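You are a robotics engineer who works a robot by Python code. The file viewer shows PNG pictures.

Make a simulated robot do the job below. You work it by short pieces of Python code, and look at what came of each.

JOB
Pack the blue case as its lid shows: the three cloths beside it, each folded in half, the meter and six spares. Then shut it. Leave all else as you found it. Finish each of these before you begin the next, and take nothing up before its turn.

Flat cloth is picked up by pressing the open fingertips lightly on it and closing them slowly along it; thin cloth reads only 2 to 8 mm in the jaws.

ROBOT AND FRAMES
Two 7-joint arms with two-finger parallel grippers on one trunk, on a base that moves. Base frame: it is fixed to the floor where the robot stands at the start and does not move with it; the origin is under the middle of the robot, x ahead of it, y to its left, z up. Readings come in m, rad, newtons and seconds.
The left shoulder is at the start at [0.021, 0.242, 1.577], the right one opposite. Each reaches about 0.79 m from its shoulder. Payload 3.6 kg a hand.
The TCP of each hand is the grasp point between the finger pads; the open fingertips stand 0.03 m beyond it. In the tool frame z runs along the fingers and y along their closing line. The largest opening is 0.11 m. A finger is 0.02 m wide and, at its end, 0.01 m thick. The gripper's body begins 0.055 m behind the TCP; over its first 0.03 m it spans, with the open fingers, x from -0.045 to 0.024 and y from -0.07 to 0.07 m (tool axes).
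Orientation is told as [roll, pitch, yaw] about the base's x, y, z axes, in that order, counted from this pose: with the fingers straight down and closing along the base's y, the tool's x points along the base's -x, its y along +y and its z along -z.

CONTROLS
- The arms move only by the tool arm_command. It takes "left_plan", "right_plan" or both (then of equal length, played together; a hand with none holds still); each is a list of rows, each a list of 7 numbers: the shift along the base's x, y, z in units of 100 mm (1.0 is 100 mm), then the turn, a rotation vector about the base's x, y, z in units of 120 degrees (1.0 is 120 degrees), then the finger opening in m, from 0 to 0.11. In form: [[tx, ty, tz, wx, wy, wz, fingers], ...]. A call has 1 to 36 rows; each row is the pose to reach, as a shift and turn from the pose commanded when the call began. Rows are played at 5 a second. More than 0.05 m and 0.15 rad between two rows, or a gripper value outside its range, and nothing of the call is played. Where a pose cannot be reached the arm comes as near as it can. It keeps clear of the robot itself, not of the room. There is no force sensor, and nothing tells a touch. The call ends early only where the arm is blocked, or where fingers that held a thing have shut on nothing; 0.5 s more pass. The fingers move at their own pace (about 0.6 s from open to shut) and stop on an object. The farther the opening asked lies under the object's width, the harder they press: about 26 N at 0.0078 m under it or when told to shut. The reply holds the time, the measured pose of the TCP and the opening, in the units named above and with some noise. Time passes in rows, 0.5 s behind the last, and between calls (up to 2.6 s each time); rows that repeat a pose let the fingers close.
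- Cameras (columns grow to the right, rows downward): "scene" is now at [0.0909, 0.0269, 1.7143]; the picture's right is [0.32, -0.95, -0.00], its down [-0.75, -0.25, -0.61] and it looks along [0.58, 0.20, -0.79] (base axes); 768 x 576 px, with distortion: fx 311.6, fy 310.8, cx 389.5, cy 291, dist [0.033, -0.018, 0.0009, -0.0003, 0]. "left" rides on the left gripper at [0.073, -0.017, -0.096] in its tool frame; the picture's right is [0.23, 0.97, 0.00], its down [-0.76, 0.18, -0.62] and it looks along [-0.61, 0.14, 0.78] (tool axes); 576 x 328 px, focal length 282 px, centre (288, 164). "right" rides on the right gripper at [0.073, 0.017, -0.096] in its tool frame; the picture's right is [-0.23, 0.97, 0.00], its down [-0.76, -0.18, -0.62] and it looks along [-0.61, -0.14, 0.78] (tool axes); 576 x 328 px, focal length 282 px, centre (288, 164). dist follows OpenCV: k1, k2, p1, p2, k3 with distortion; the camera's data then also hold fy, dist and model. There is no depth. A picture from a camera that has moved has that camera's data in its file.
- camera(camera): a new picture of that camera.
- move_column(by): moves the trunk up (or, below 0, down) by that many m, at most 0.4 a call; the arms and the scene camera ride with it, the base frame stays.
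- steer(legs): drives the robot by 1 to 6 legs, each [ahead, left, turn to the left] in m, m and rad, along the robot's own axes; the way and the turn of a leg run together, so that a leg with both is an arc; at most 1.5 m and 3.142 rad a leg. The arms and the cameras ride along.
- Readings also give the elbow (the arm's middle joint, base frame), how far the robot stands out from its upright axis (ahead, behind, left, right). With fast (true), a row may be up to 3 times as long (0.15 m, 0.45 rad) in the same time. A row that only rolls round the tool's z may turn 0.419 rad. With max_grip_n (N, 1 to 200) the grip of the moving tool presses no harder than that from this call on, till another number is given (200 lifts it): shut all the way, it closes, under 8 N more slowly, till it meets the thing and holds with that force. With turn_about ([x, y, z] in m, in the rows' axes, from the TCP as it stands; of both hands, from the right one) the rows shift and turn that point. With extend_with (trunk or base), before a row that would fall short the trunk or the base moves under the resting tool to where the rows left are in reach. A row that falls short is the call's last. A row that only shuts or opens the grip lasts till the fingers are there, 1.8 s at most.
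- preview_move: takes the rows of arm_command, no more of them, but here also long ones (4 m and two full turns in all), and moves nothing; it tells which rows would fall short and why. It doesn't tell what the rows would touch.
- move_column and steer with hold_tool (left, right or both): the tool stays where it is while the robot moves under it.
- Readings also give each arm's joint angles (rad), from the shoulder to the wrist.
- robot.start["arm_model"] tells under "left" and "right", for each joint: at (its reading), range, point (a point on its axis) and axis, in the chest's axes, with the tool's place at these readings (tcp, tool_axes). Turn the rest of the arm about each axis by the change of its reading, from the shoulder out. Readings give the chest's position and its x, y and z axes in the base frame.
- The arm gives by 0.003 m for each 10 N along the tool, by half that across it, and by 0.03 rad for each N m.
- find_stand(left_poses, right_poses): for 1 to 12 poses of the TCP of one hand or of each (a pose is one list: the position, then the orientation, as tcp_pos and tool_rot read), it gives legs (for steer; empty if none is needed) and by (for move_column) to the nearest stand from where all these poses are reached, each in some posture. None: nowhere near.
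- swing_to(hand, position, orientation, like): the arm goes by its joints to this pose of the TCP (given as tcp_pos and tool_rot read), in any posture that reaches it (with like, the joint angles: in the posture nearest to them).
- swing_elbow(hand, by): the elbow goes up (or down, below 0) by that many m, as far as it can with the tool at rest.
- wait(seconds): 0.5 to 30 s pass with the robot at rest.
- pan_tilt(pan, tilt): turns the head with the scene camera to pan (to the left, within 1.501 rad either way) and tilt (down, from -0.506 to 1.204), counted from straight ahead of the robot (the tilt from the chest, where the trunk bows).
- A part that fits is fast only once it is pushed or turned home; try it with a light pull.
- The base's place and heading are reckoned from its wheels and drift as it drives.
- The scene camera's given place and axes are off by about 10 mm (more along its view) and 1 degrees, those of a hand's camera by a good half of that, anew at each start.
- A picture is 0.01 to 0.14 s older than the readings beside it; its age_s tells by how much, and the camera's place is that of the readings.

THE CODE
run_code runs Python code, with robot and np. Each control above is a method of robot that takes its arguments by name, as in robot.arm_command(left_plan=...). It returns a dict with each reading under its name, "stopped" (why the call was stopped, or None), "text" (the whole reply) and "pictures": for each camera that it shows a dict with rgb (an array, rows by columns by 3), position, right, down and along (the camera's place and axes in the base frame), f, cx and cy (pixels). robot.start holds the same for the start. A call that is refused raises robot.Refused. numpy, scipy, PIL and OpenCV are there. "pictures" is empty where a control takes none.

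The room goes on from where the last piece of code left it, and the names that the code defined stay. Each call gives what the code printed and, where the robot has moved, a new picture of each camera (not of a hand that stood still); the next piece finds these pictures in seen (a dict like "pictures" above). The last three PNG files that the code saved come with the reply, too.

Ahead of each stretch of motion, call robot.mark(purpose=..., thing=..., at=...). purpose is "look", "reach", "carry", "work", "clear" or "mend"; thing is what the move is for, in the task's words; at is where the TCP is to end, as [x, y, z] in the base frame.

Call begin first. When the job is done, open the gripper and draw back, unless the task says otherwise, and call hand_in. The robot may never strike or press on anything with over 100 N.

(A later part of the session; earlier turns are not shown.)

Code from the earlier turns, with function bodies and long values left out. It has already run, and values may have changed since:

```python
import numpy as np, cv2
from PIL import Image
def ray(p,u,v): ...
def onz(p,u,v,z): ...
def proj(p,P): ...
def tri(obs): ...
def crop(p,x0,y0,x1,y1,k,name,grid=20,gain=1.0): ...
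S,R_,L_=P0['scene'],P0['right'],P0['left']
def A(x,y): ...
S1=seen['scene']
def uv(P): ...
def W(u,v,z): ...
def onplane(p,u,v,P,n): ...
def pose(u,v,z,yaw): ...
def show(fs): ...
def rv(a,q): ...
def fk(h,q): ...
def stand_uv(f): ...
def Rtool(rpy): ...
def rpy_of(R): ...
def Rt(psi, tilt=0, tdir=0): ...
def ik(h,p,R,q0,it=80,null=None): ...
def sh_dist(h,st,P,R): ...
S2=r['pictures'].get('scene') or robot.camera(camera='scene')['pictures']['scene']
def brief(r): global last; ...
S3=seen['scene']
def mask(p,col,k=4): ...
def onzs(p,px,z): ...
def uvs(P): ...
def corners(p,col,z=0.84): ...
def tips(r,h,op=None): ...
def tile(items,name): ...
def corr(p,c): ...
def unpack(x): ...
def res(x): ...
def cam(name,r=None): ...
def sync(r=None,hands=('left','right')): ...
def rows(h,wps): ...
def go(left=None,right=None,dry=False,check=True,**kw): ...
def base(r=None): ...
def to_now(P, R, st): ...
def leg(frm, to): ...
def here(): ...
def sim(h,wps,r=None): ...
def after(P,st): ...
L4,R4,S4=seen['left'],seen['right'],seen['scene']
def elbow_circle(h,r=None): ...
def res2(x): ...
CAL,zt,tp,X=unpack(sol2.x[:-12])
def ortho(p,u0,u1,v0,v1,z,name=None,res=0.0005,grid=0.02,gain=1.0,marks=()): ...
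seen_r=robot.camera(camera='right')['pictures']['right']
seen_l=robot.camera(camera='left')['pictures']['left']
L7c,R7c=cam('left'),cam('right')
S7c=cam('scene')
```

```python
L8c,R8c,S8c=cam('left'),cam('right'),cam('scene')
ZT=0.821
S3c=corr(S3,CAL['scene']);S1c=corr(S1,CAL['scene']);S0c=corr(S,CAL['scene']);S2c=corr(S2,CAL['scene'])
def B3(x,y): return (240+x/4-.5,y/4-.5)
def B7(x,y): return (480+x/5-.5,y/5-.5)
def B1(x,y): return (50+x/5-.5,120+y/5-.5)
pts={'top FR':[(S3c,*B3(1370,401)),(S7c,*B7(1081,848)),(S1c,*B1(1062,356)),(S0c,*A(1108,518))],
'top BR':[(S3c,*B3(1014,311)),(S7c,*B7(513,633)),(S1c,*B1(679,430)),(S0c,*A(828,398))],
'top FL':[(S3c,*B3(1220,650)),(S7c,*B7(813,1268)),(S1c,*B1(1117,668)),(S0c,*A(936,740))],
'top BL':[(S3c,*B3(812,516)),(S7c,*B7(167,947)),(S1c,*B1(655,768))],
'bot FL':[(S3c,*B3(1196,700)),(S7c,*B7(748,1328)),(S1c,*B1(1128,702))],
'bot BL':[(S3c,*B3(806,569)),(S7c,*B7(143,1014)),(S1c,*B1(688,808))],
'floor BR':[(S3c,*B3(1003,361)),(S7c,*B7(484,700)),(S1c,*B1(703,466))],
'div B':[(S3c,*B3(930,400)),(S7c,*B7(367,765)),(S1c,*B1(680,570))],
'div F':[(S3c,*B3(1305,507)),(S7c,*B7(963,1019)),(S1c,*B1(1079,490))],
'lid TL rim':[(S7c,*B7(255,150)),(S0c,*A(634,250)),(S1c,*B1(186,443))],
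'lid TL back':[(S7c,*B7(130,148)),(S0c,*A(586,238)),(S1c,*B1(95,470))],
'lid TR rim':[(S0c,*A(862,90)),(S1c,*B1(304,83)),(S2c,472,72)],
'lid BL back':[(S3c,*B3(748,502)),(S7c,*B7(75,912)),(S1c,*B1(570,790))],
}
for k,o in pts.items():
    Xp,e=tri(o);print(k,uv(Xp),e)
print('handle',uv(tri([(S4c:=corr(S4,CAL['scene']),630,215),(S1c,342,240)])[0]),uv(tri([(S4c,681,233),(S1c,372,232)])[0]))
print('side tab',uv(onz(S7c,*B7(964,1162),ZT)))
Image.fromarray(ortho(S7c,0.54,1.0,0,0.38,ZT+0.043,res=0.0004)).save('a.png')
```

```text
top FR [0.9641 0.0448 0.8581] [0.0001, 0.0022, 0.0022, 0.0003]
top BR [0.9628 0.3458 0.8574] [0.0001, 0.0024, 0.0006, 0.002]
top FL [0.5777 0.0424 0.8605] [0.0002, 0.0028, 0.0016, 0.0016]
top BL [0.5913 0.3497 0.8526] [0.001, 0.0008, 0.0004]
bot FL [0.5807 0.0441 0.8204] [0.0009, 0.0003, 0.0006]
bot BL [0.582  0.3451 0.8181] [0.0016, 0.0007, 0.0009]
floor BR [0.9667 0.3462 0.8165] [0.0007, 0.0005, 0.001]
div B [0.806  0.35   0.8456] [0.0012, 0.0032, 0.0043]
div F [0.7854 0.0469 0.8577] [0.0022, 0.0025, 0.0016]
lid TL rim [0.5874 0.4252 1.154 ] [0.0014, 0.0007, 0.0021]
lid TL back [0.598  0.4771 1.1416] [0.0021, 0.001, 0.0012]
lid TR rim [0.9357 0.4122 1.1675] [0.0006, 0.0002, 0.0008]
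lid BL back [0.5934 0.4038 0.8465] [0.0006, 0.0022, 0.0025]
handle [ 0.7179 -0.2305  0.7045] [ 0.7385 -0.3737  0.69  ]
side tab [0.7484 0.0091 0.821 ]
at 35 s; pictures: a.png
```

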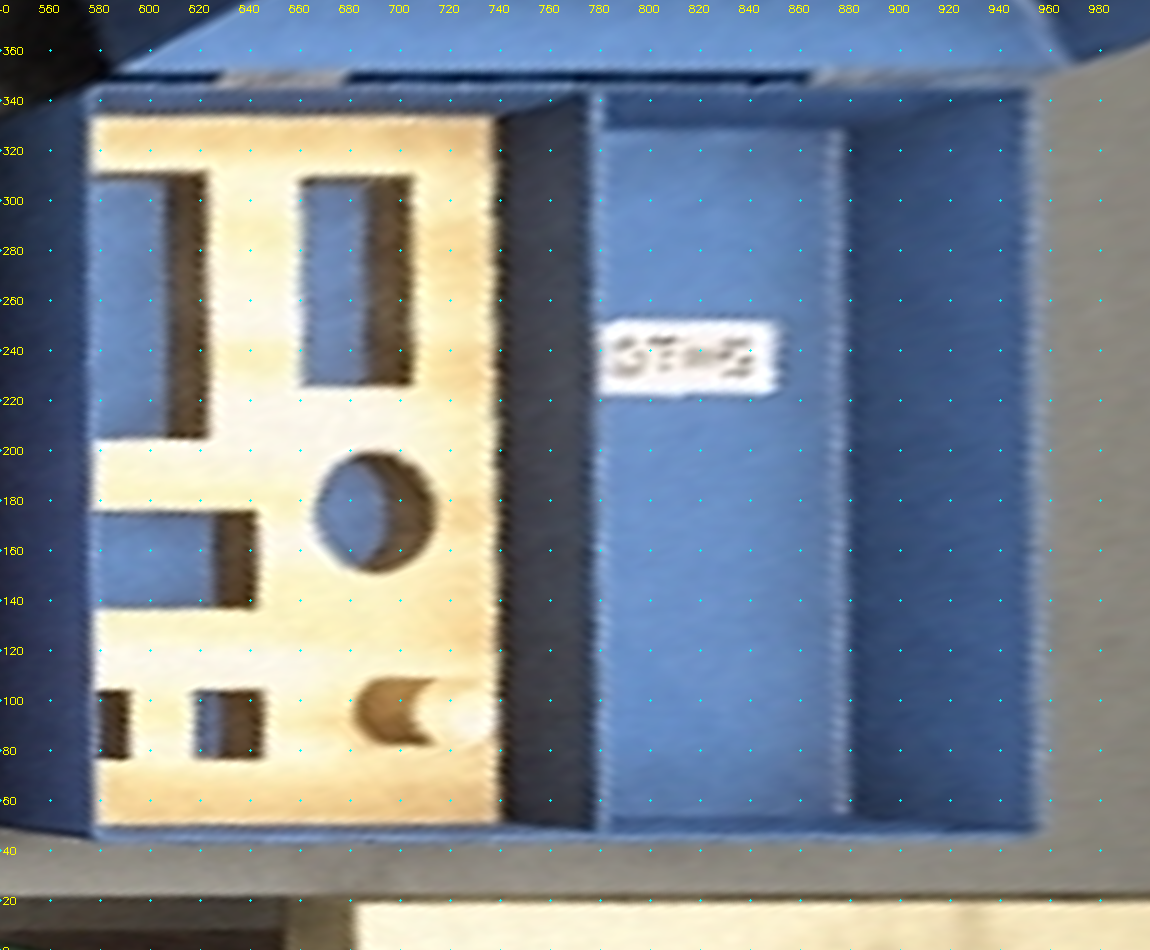

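```python
stC=(-0.17,-0.21,40);stB=(0.485,-0.21,40)
print([after(last[k],stB) for k in('left_tcp_pos','right_tcp_pos','left_elbow','right_elbow')])
robot.mark(purpose="carry",thing="pink cloth, folded in half",at=list(W(0.81,0.284,0.87)))
r=robot.steer(legs=[leg(here(),stC),leg(stC,stB)]);brief(r);sync()
```

```text
[array([0.7978, 0.2303, 1.0297]), array([0.8037, 0.054 , 1.0296]), array([0.5039, 0.2463, 1.1111]), array([ 0.9221, -0.1909,  1.1549])]
t 43.4 stopped None {}
l uvz [0.7932 0.2259 1.0299] rot [-0.139, -0.012, 1.148] op 0.0022 elb [0.4998 0.248  1.1099] q [1.049, 0.389, -0.815, 1.611, 1.838, -2.396, 2.649]
r uvz [0.7964 0.0493 1.0299] rot [-0.141, -0.009, 1.147] op 0.0022 elb [ 0.91   -0.1975  1.1551] q [1.278, 0.162, -1.306, 1.765, 2.044, -2.44, 1.52]
base [ 0.4748 -0.2087] 39.2 out [0.57, 0.32, 0.42, 0.32] chest [ 0.5004 -0.1889  1.2649] [0.0837, 0.0221, 0.9962]
at 43 s; pictures: scene, right, left
```

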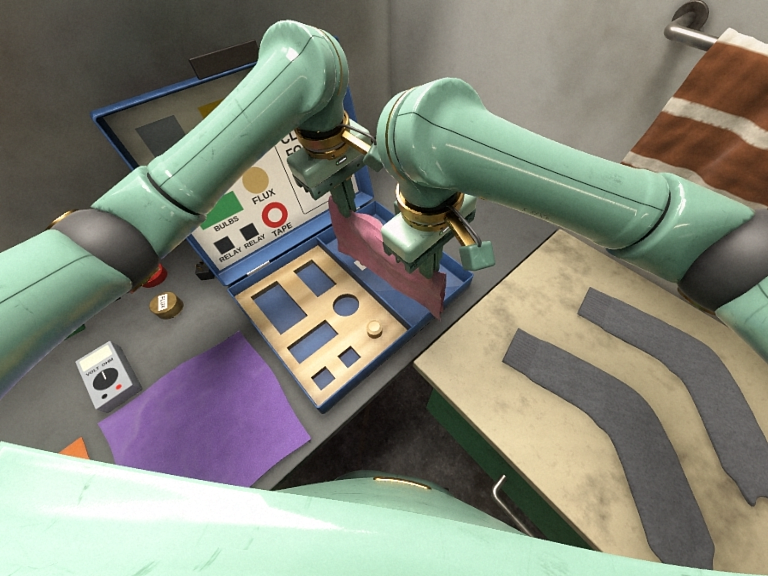

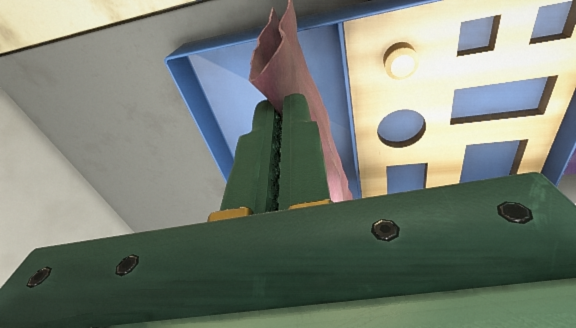

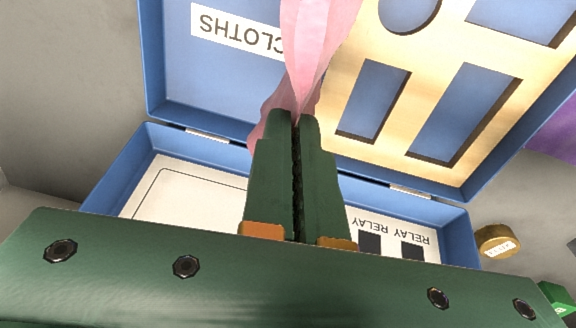

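```python
L9c,R9c,S9c=cam('left'),cam('right'),cam('scene');r9=last
Image.fromarray(np.vstack([np.hstack([ortho(S9c,0.56,1.0,0.0,0.38,z,res=0.0006) for z in(0.862,0.84)]),np.hstack([ortho(p,0.56,1.0,0.0,0.38,0.862,res=0.0006) for p in(L9c,R9c)])])).save('a.png')
crop(S9c,180,170,500,430,4,'b.png',grid=10)
crop(S9c,70,20,400,290,4,'c.png',grid=0,gain=1.3)
```

```text
at 43 s; pictures: a.png, b.png, c.png
```

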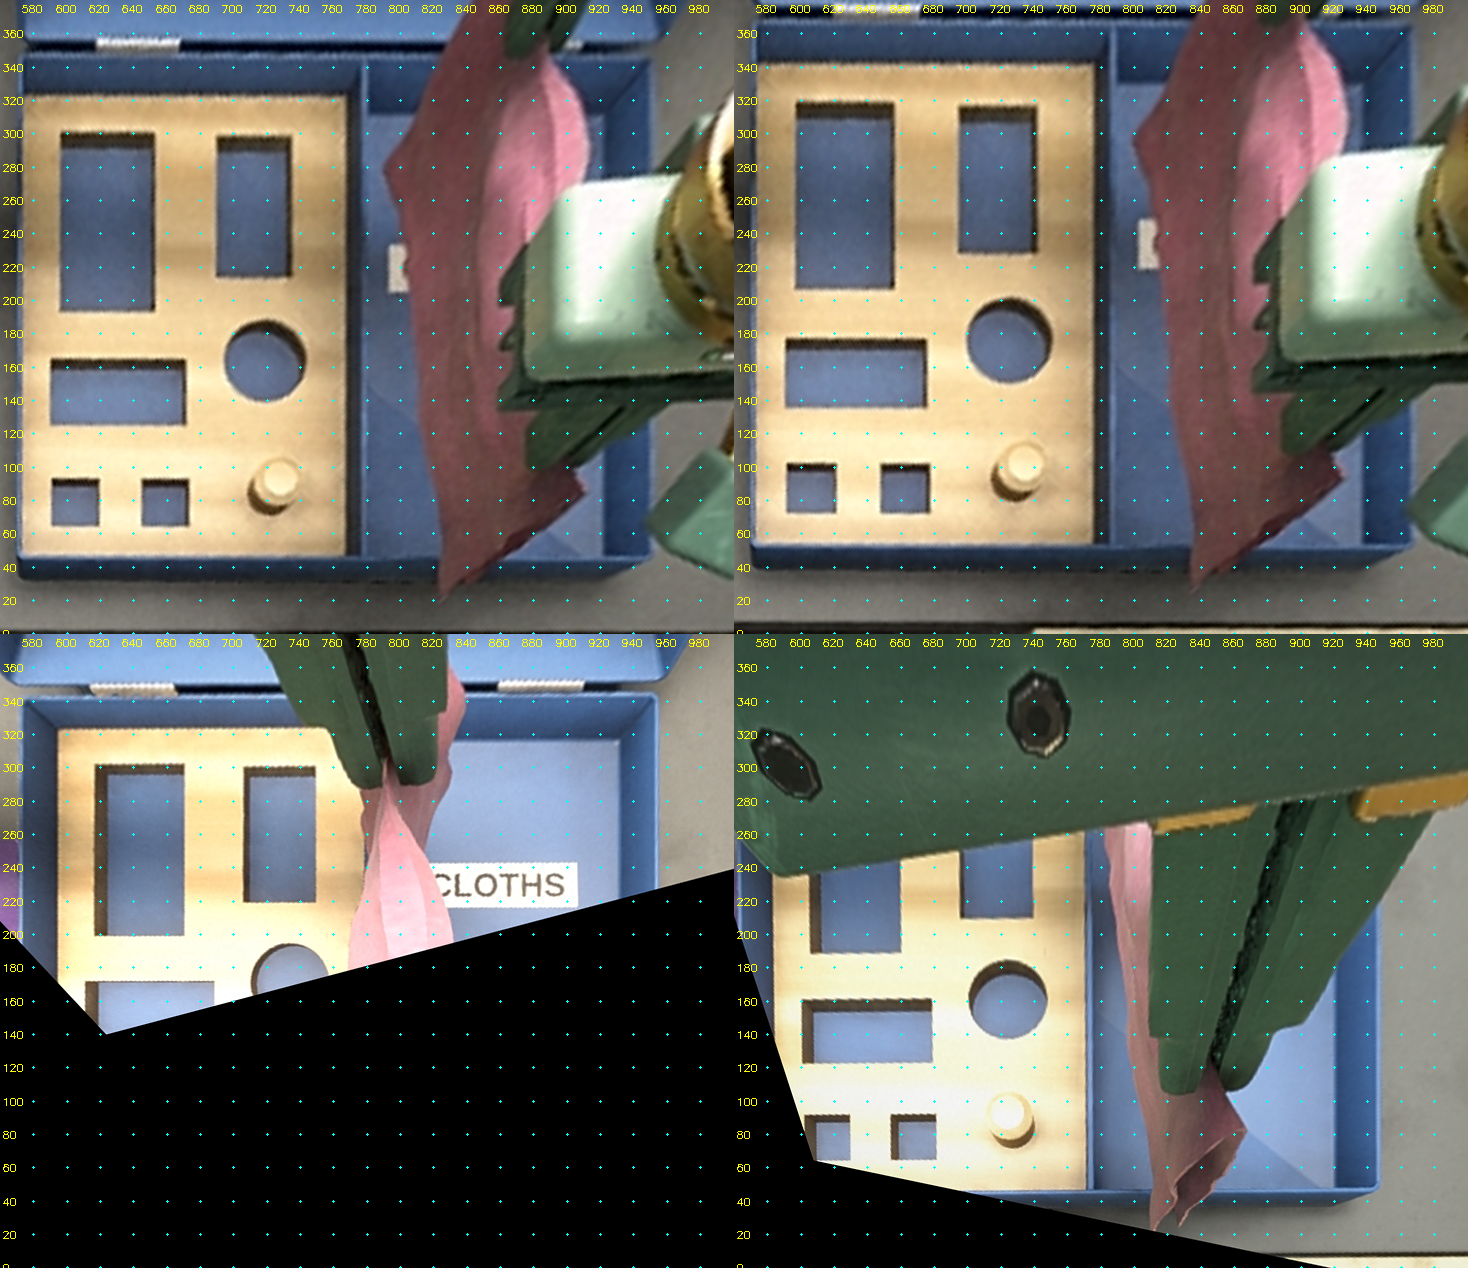

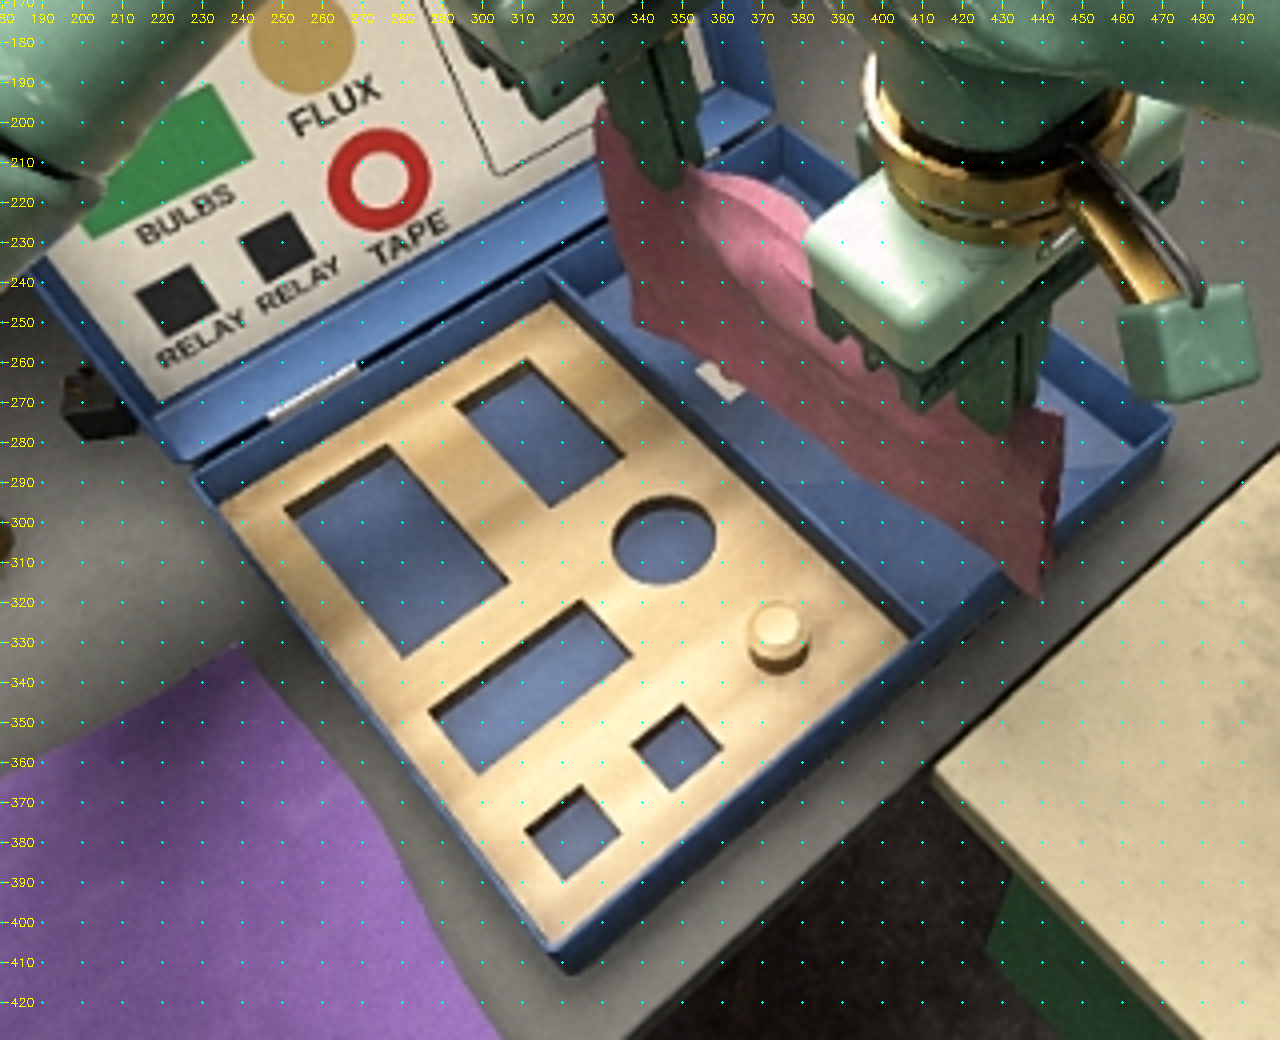

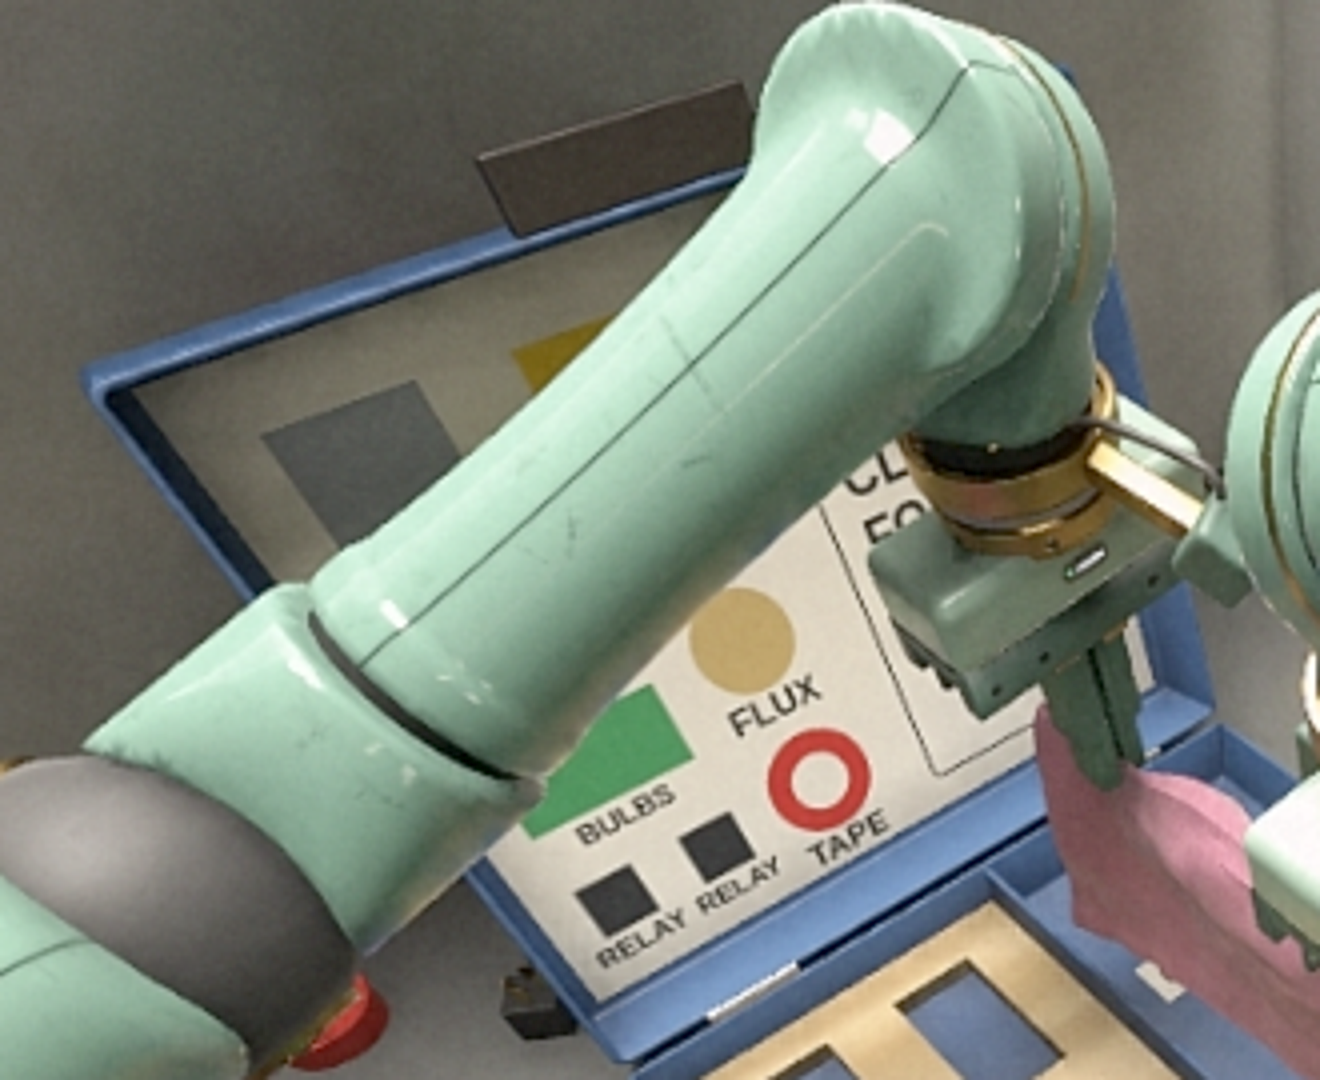

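```python
def tipw(u,v,z,tl,psi=90):
    R=Rt(psi,tl,0);return W(u,v,z)-0.03*R[:,2],R
def laypath(v,du,dz=0,first=6):
    return [(first,*tipw(0.932+du,v,0.985+dz,20),0.0),(3,*tipw(0.933+du,v,0.943+dz,20)),(3,*tipw(0.908+du,v,0.914+dz,20)),(3,*tipw(0.867+du,v,0.877+dz,18)),(5,*tipw(0.824+du,v,0.841+dz,16))]
wl,wr=laypath(0.2785,0.004),laypath(0.1025,-0.004)
for h,w in(('left',wl),('right',wr)):
    for e,q,er in sim(h,w)[::3]: print(h,e,np.round(q,2),round(er,4))
robot.mark(purpose="carry",thing="pink cloth, folded in half",at=list(wl[-1][1]))
r=go(left=wl,right=wr)
```

```text
left [0.5099 0.2397 1.1071] [ 1.04  0.34 -0.77  1.54  1.76 -2.36  2.57] 0.0
left [0.5665 0.2049 1.1245] [ 1.12  0.13 -0.64  1.1   1.35 -1.99  2.08] 0.0
left [0.5873 0.193  1.1415] [ 1.18  0.06 -0.65  0.85  1.23 -1.75  1.87] 0.0002
left [0.5827 0.1882 1.1268] [ 1.13  0.06 -0.67  0.8   1.18 -1.63  1.79] 0.0001
left [0.5481 0.197  1.0918] [ 1.    0.15 -0.67  0.99  1.18 -1.65  1.84] 0.0
left [0.515  0.2013 1.066 ] [ 0.89  0.23 -0.67  1.12  1.18 -1.67  1.86] 0.0
left [0.491  0.203  1.0512] [ 0.82  0.28 -0.68  1.19  1.18 -1.67  1.87] 0.0001
right [ 0.9086 -0.1972  1.1531] [ 1.27  0.16 -1.29  1.72  2.01 -2.45  1.48] 0.0
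right [ 0.8941 -0.1861  1.1405] [ 1.22  0.1  -1.17  1.46  1.73 -2.47  1.18] 0.0
right [ 0.8841 -0.1808  1.1306] [ 1.18  0.06 -1.13  1.33  1.52 -2.36  0.98] 0.0
right [ 0.8747 -0.1846  1.1118] [ 1.11  0.06 -1.16  1.28  1.38 -2.22  0.89] 0.0002
right [ 0.8597 -0.1835  1.0944] [ 1.05  0.02 -1.21  1.29  1.32 -2.18  0.94] 0.0
right [ 0.8414 -0.1817  1.0774] [ 0.99 -0.02 -1.25  1.28  1.27 -2.13  0.97] 0.0002
right [ 0.8268 -0.1796  1.0667] [ 0.94 -0.05 -1.28  1.26  1.23 -2.07  0.98] 0.0001
t 48.0 stopped None {"left joints allow a turn about the tool's z of": [4.887, -1.571], "right joints allow a turn about the tool's z of": [2.269, -4.014]}
l uvz [0.8199 0.2788 0.8694] rot [-0.278, -0.004, 1.146] op 0.0022 elb [0.4868 0.2059 1.051 ] q [0.813, 0.298, -0.7, 1.206, 1.19, -1.656, 1.878]
r uvz [0.8114 0.1028 0.87  ] rot [-0.283, 0.002, 1.147] op 0.0022 elb [ 0.8294 -0.1767  1.07  ] q [0.965, -0.051, -1.328, 1.253, 1.253, -2.053, 0.998]
base [ 0.4747 -0.2088] 39.2 out [0.62, 0.32, 0.4, 0.3] chest [ 0.5006 -0.1885  1.2646] [0.0843, 0.0221, 0.9962]
 err left [ 0.2  0.3 -0.4] mm 0.004
 err right [-0.4  0.3  0.2] mm 0.004
at 48 s; pictures: scene, right, left
```

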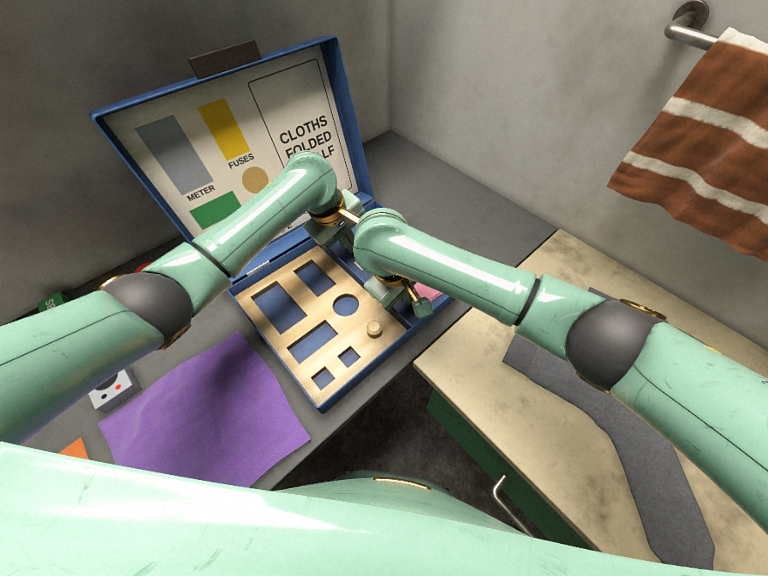

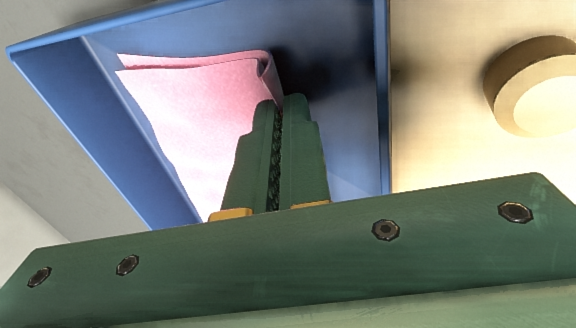

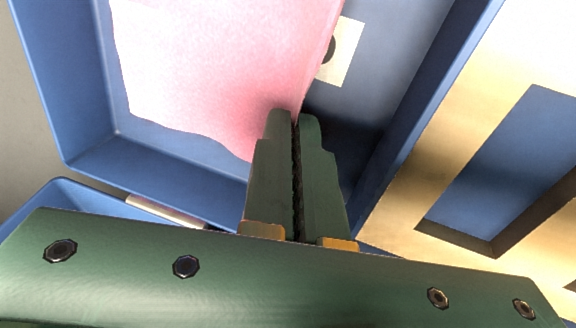

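```python
print(uv(onz(cam('right'),115,71,0.829)),uv(onz(cam('right'),117,53,0.826)),uv(onz(cam('left'),128,114,0.828)))
def release(v,du,v2,dz=0):
    return [(2,*tipw(0.816+du,v,0.840+dz,16),0.0),(3,*tipw(0.814+du,v,0.842+dz,16),0.022),(4,*tipw(0.806+du,v,0.885,14),0.03),(5,W(0.815,v2,0.97),Rt(90),0.05)]
robot.mark(purpose="clear",thing="pink cloth",at=list(W(0.815,0.24,0.97)))
r=go(left=release(0.2785,0.004,0.241),right=release(0.1025,-0.004,0.065))
```

```text
[0.9248 0.0729 0.829 ] [0.9187 0.0641 0.826 ] [0.9337 0.3172 0.828 ]
t 51.6 stopped None {"left joints allow a turn about the tool's z of": [5.411, -0.524], "right joints allow a turn about the tool's z of": [1.92, -4.363]}
l uvz [0.815  0.2413 0.9698] rot [0.0, 0.0, 1.147] op 0.0509 elb [0.5327 0.2191 1.1   ] q [1.037, 0.246, -0.808, 1.279, 1.669, -2.349, 2.442]
r uvz [0.8155 0.0653 0.9701] rot [-0.002, 0.004, 1.15] op 0.0506 elb [ 0.8841 -0.208   1.0979] q [1.063, 0.133, -1.147, 1.571, 1.833, -2.353, 1.203]
base [ 0.4746 -0.2087] 39.2 out [0.61, 0.32, 0.38, 0.32] chest [ 0.5008 -0.1886  1.2646] [0.0844, 0.022, 0.9962]
 err left [-0.   0.3 -0.2] mm 0.001
 err right [0.5 0.3 0.1] mm 0.006
at 52 s; pictures: scene, right, left
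```

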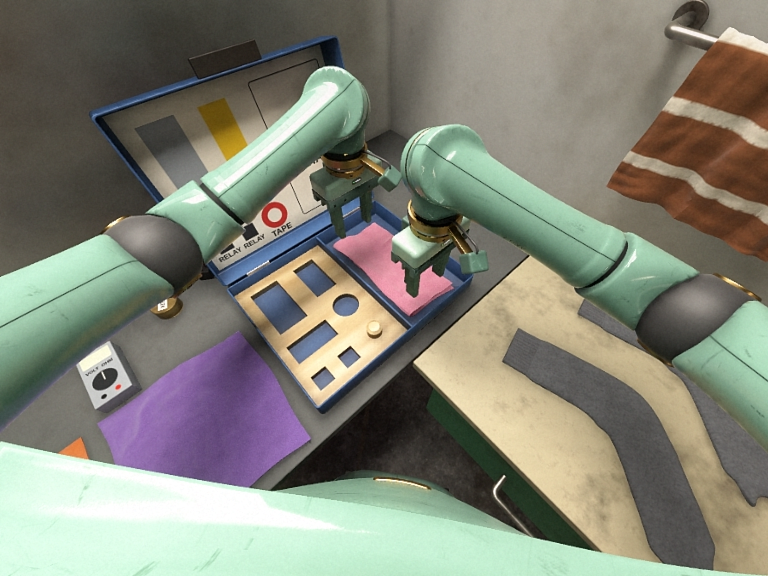

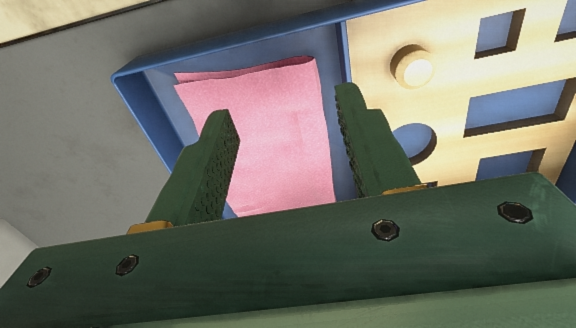

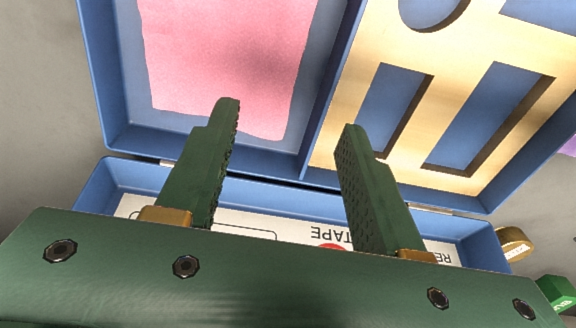

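```python
L10c,R10c,S10c=cam('left'),cam('right'),cam('scene');r10=last
print('pink',[uv(onz(R10c,*p,0.829))[:2] for p in[(174,85),(175,72),(314,58)]],[uv(onz(L10c,*p,0.829))[:2] for p in[(153,108),(283,140)]])
pu=[uv(onz(S10c,*p,0.823)) for p in[(238.5,331.5),(311.5,440),(98,424)]];print(pu)
uc=(pu[0][0]+pu[2][0])/2
stP=(here()[0]+uc-0.815,-0.21,39.2)
print(stP)
robot.mark(purpose="reach",thing="purple cloth",at=list(W(uc,0.241,0.85)))
r=robot.steer(legs=[leg(here(),stP)]);brief(r);sync()
```

```text
pink [array([0.9192, 0.0735]), array([0.9129, 0.063 ]), array([0.7954, 0.0775])] [array([0.9248, 0.3154]), array([0.8017, 0.3216])]
[array([0.5425, 0.2761, 0.823 ]), array([0.5362, 0.0244, 0.823 ]), array([0.2976, 0.2788, 0.823 ])]
(np.float64(0.07972007178804108), -0.21, 39.2)
t 54.4 stopped None {}
l uvz [0.4302 0.2415 0.9707] rot [-0.004, 0.002, 1.136] op 0.0509 elb [0.1483 0.2219 1.1   ] q [1.037, 0.246, -0.808, 1.279, 1.67, -2.349, 2.442]
r uvz [0.4287 0.0652 0.9703] rot [-0.003, 0.005, 1.14] op 0.0506 elb [ 0.4958 -0.2091  1.0979] q [1.063, 0.131, -1.147, 1.571, 1.831, -2.353, 1.204]
base [ 0.0887 -0.2016] 38.3 out [0.61, 0.3, 0.38, 0.32] chest [ 0.1112 -0.1857  1.2646] [0.083, 0.022, 0.9963]
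at 54 s; pictures: scene, right, left
```

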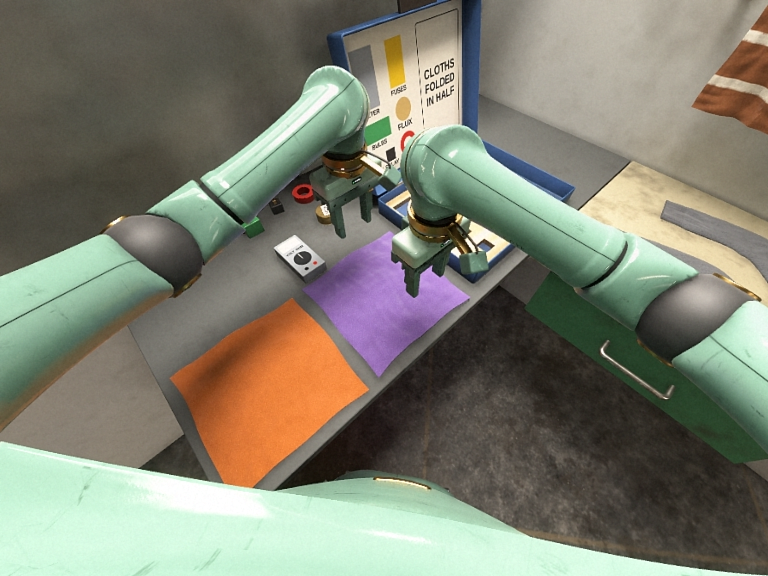

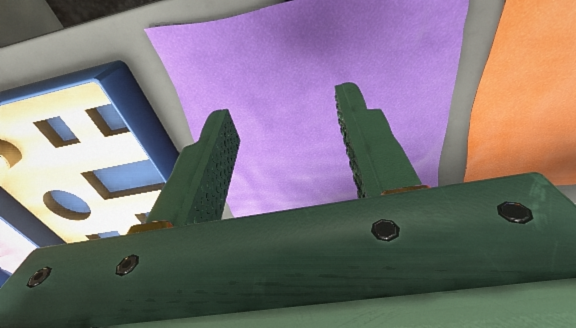

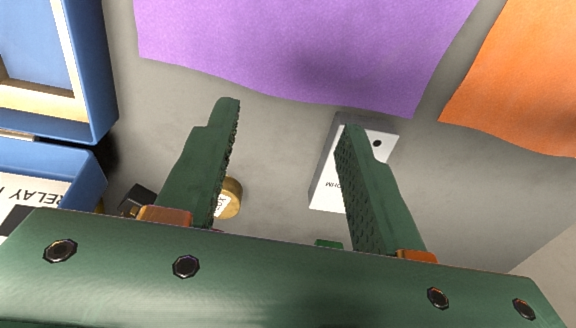

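```python
L11c,R11c,S11c=cam('left'),cam('right'),cam('scene');r11=last
def widths(p,col,vs,z=0.823):
    Q=uvs(onzs(p,mask(p,col),z))
    for v in vs:
        k=Q[np.abs(Q[:,1]-v)<0.003]
        if len(k): print(' v',v,round(k[:,0].min(),4),round(k[:,0].max(),4),'mid',round((k[:,0].min()+k[:,0].max())/2,4))
for n,p,vs in(('L',L11c,[0.2,0.22,0.24,0.26]),('R',R11c,[0.04,0.06,0.08,0.1,0.13]),('S',S11c,[0.04,0.06,0.24,0.26])):
    print(n);widths(p,'pu',vs)
Image.fromarray(np.hstack([ortho(p,0.26,0.58,0.0,0.32,0.823,res=0.0006) for p in(L11c,R11c,S11c)])).save('a.png')
```

```text
L
 v 0.2 0.3055 0.4379 mid 0.3717
 v 0.22 0.3069 0.5243 mid 0.4156
 v 0.24 0.3063 0.553 mid 0.4297
 v 0.26 0.3047 0.5524 mid 0.4285
R
 v 0.04 0.3786 0.5373 mid 0.458
 v 0.06 0.2946 0.5367 mid 0.4157
 v 0.08 0.2906 0.5377 mid 0.4141
 v 0.1 0.2908 0.5406 mid 0.4157
 v 0.13 0.292 0.5454 mid 0.4187
S
 v 0.04 0.2937 0.5422 mid 0.4179
 v 0.06 0.2955 0.5413 mid 0.4184
 v 0.24 0.305 0.525 mid 0.415
 v 0.26 0.3042 0.5497 mid 0.4269
at 54 s; pictures: a.png
```

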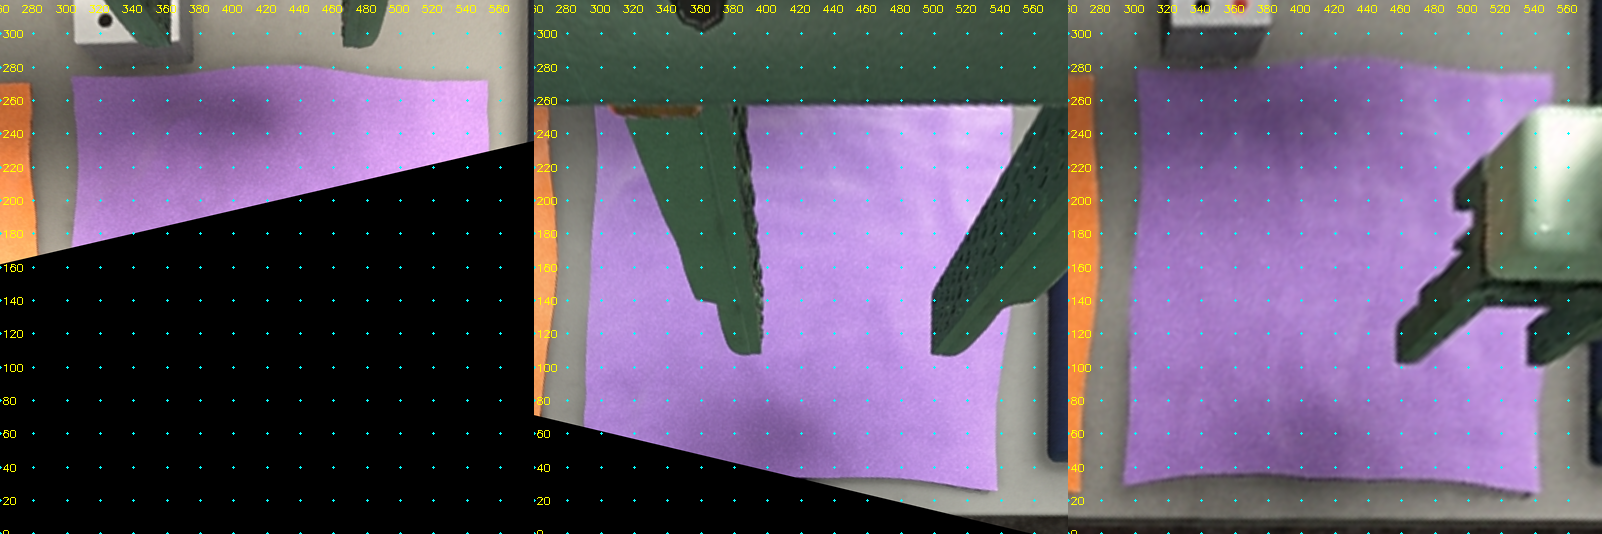

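```python
def pinch(u,v,z,psi):
    return [(5,W(u,v,z+0.018),Rt(psi),0.05),(4,W(u,v,z),None,0.05),(1,W(u,v,z),None,0.05),(8,None,None,0.0),(1,None,None,0.0)]
robot.mark(purpose="reach",thing="purple cloth",at=list(W(0.429,0.243,0.848)))
r=go(left=pinch(0.429,0.243,0.848,87.5),right=pinch(0.414,0.066,0.849,87.5))
```

```text
t 64.7 stopped None {"left joints allow a turn about the tool's z of": [5.061, -1.047], "right joints allow a turn about the tool's z of": [2.269, -3.84]}
l uvz [0.4315 0.2419 0.8502] rot [-0.001, -0.005, 1.103] op 0.0 elb [0.1465 0.1915 1.066 ] q [0.911, 0.173, -0.84, 1.016, 1.276, -1.894, 2.025]
r uvz [0.4147 0.0666 0.851 ] rot [0.003, -0.002, 1.101] op 0.0026 elb [ 0.4477 -0.2212  1.0401] q [0.827, 0.066, -1.147, 1.368, 1.368, -2.023, 0.897]
base [ 0.0892 -0.2015] 38.3 out [0.61, 0.3, 0.36, 0.31] chest [ 0.113  -0.186   1.2646] [0.0837, 0.0211, 0.9963]
 err left [ 2.5 -1.1  2.2] mm 0.005
 err right [0.7 0.6 2. ] mm 0.004
at 65 s; pictures: scene, right, left
```

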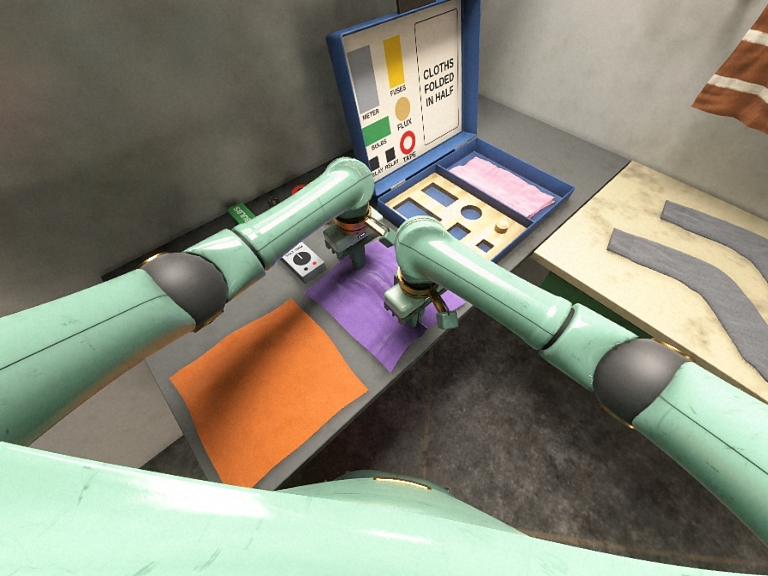

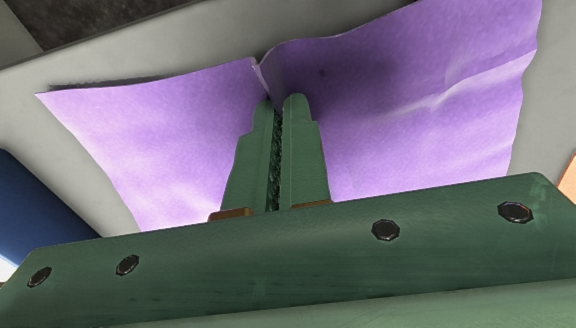

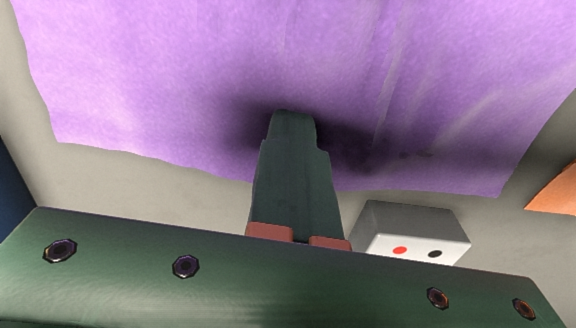

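```python
L12c,R12c,S12c=cam('left'),cam('right'),cam('scene')
widths(L12c,'pu',[0.22,0.24,0.26]);widths(R12c,'pu',[0.04,0.06,0.08,0.1])
print(uv(onz(L12c,57,141,.823)),uv(onz(L12c,499,197,.823)),uv(onz(R12c,34,94,.823)))
Image.fromarray(np.hstack([ortho(p,0.26,0.58,0.0,0.32,0.823,res=0.0006) for p in(L12c,R12c,S12c)])).save('a.png')
crop(L12c,150,0,500,260,4,'b.png',grid=0,gain=1.3)
```

```text
v 0.22 0.3107 0.5447 mid 0.4277
 v 0.24 0.4557 0.5468 mid 0.5012
 v 0.26 0.4454 0.5469 mid 0.4961
 v 0.04 0.3106 0.3863 mid 0.3485
 v 0.06 0.3037 0.3845 mid 0.3441
 v 0.08 0.305 0.3991 mid 0.352
 v 0.1 0.3037 0.4003 mid 0.352
[0.5469 0.2708 0.823 ] [0.3    0.2626 0.823 ] [0.5233 0.0232 0.823 ]
at 65 s; pictures: a.png, b.png
```

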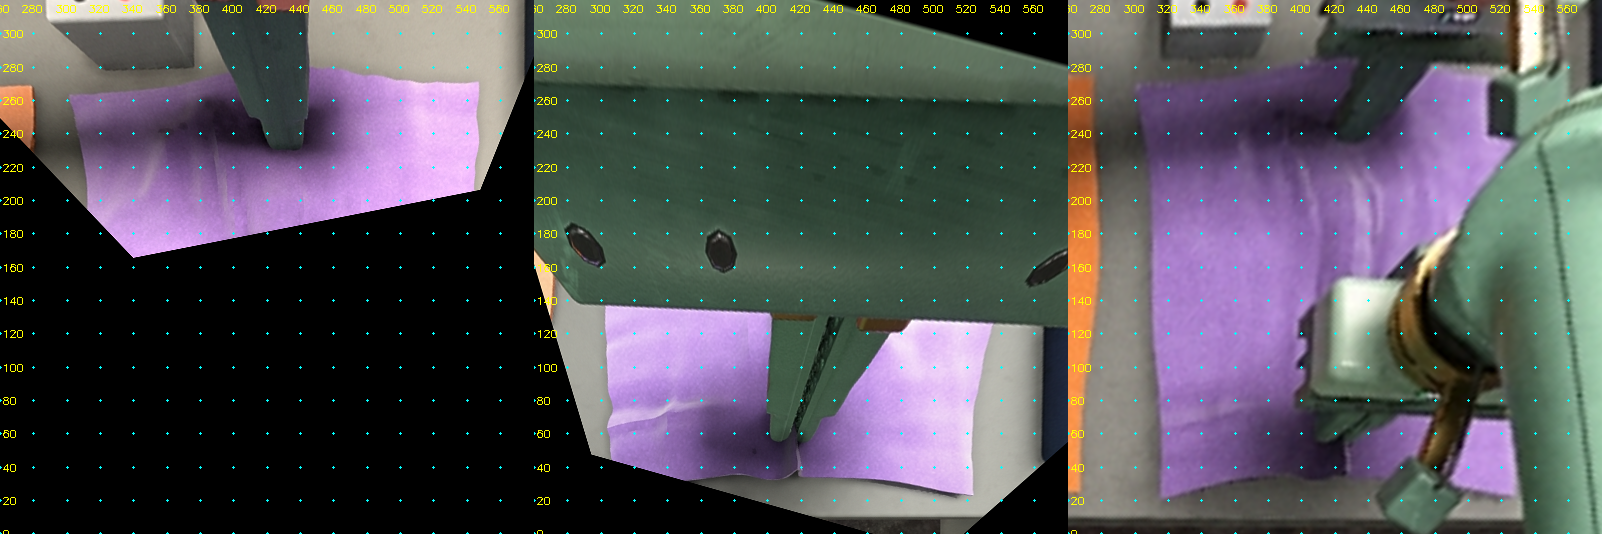

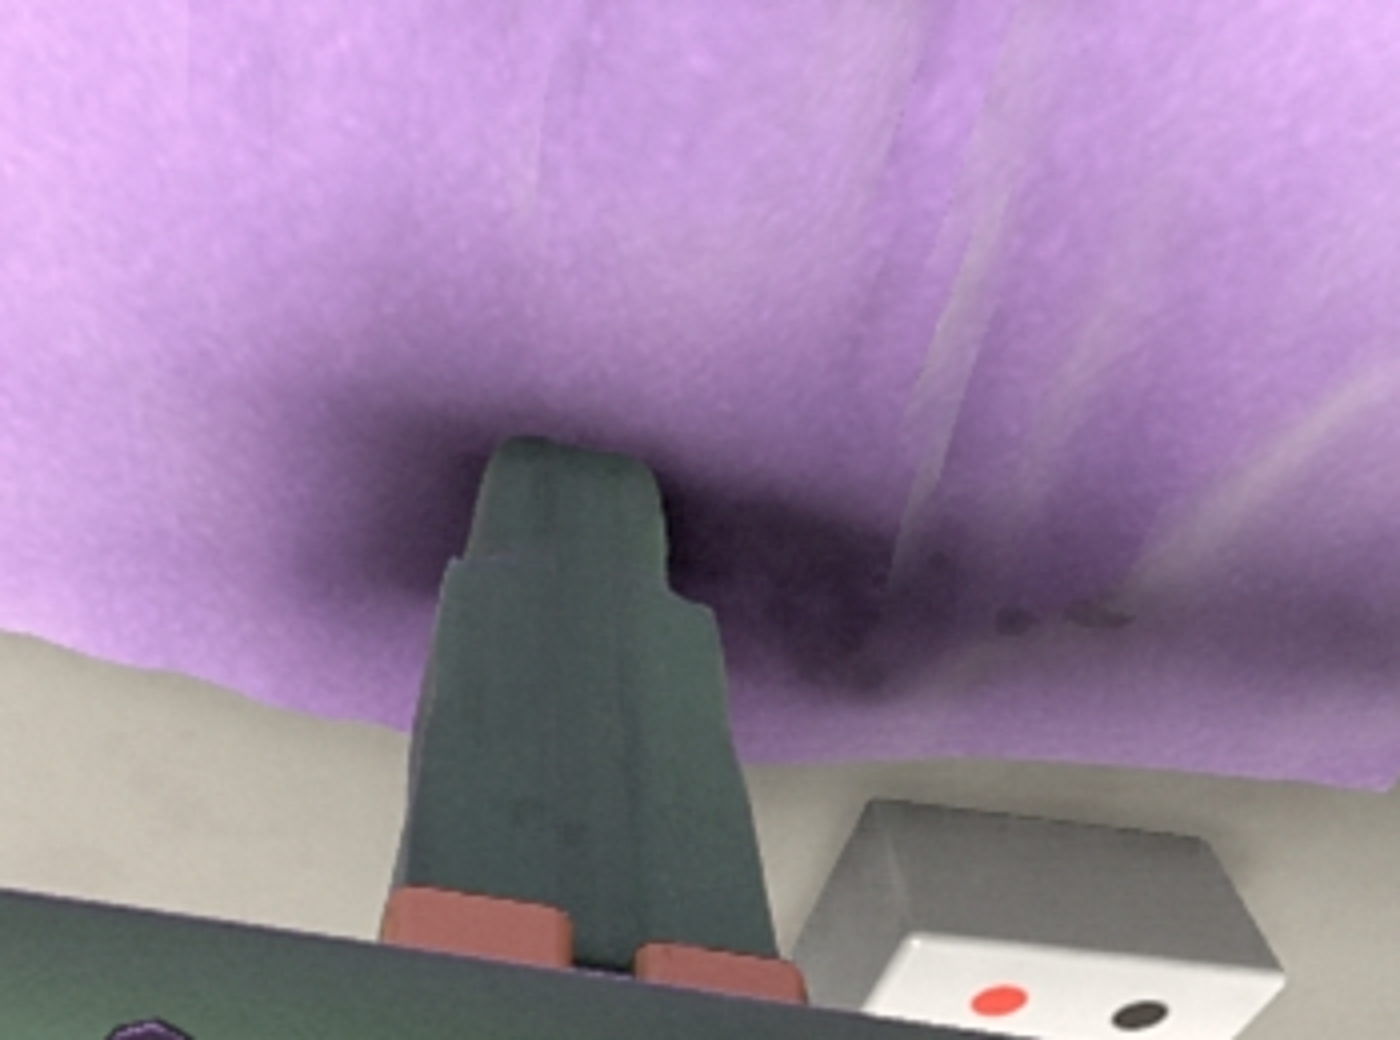

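```python
robot.mark(purpose="mend",thing="purple cloth",at=list(W(0.426,0.242,0.8475)))
wl=[(2,W(0.429,0.243,0.866),None,0.0),(3,W(0.426,0.242,0.870),None,0.066),(1,None,None,0.066),(4,W(0.426,0.242,0.8475),None,0.066),(1,None,None,0.066),(12,None,None,0.0),(1,None,None,0.0)]
wr=[(2,W(0.414,0.066,0.853),None,0.0),(4,W(0.414,0.066,0.866),None,0.0),(18,None,None,0.0)]
r=go(left=wl,right=wr)
```

```text
t 71.2 stopped None {"left joints allow a turn about the tool's z of": [5.061, -1.047], "right joints allow a turn about the tool's z of": [2.094, -3.84]}
l uvz [0.4297 0.2416 0.8505] rot [0.0, -0.002, 1.099] op 0.0109 elb [0.1457 0.1912 1.0651] q [0.902, 0.176, -0.831, 1.026, 1.279, -1.904, 2.025]
r uvz [0.4158 0.0655 0.8662] rot [0.0, -0.001, 1.1] op 0.0026 elb [ 0.4531 -0.222   1.044 ] q [0.845, 0.077, -1.141, 1.41, 1.419, -2.082, 0.949]
base [ 0.0893 -0.2016] 38.3 out [0.6, 0.3, 0.36, 0.31] chest [ 0.1132 -0.186   1.2646] [0.0839, 0.0209, 0.9963]
 err left [ 3.7 -0.4  3. ] mm 0.004
 err right [ 1.8 -0.5  0.2] mm 0.002
at 71 s; pictures: scene, right, left
```

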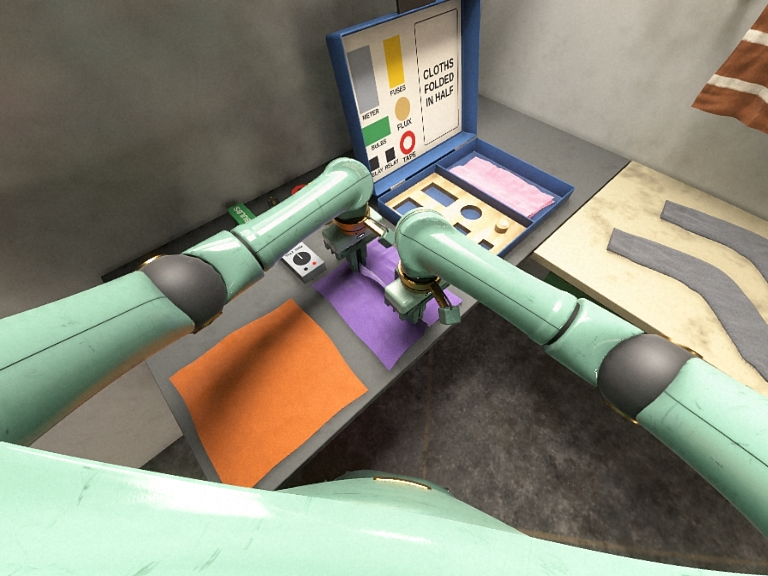

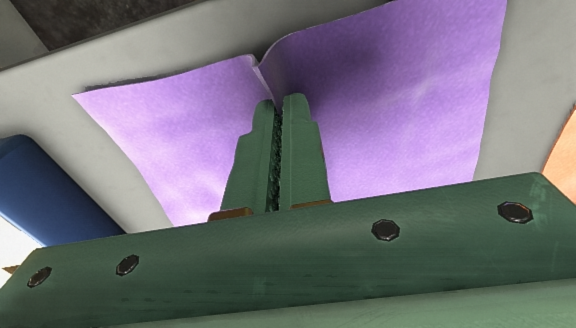

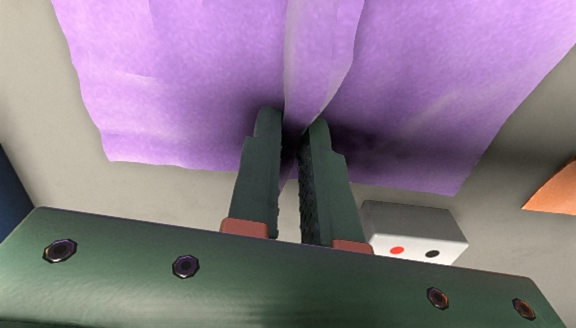

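```python
r=go(left=[(1,W(0.428,0.242,0.8495),None,0.0),(2,None,None,0.0)])
Lx=cam('left',r) if 'left' in r['pictures'] else corr(robot.camera(camera='left')['pictures']['left'],CAL['left'])
Rx=corr(robot.camera(camera='right')['pictures']['right'],CAL['right'])
Image.fromarray(np.hstack([ortho(p,0.26,0.58,0.0,0.32,0.823,res=0.0006) for p in(Lx,Rx)])).save('a.png')
```

```text
t 71.8 stopped None {"left joints allow a turn about the tool's z of": [5.061, -1.047]}
l uvz [0.4301 0.2417 0.8506] rot [0.003, -0.002, 1.1] op 0.0109 elb [0.1471 0.1906 1.065 ] q [0.908, 0.173, -0.831, 1.019, 1.279, -1.908, 2.025]
r uvz [0.4156 0.0658 0.8662] rot [0.0, -0.001, 1.1] op 0.0026 elb [ 0.453  -0.2209  1.044 ] q [0.845, 0.077, -1.141, 1.41, 1.419, -2.082, 0.949]
base [ 0.0892 -0.2015] 38.3 out [0.61, 0.3, 0.36, 0.31] chest [ 0.1132 -0.1857  1.2646] [0.084, 0.0211, 0.9962]
 err left [ 2.1 -0.3  1.1] mm 0.004
at 72 s; pictures: scene, a.png
```

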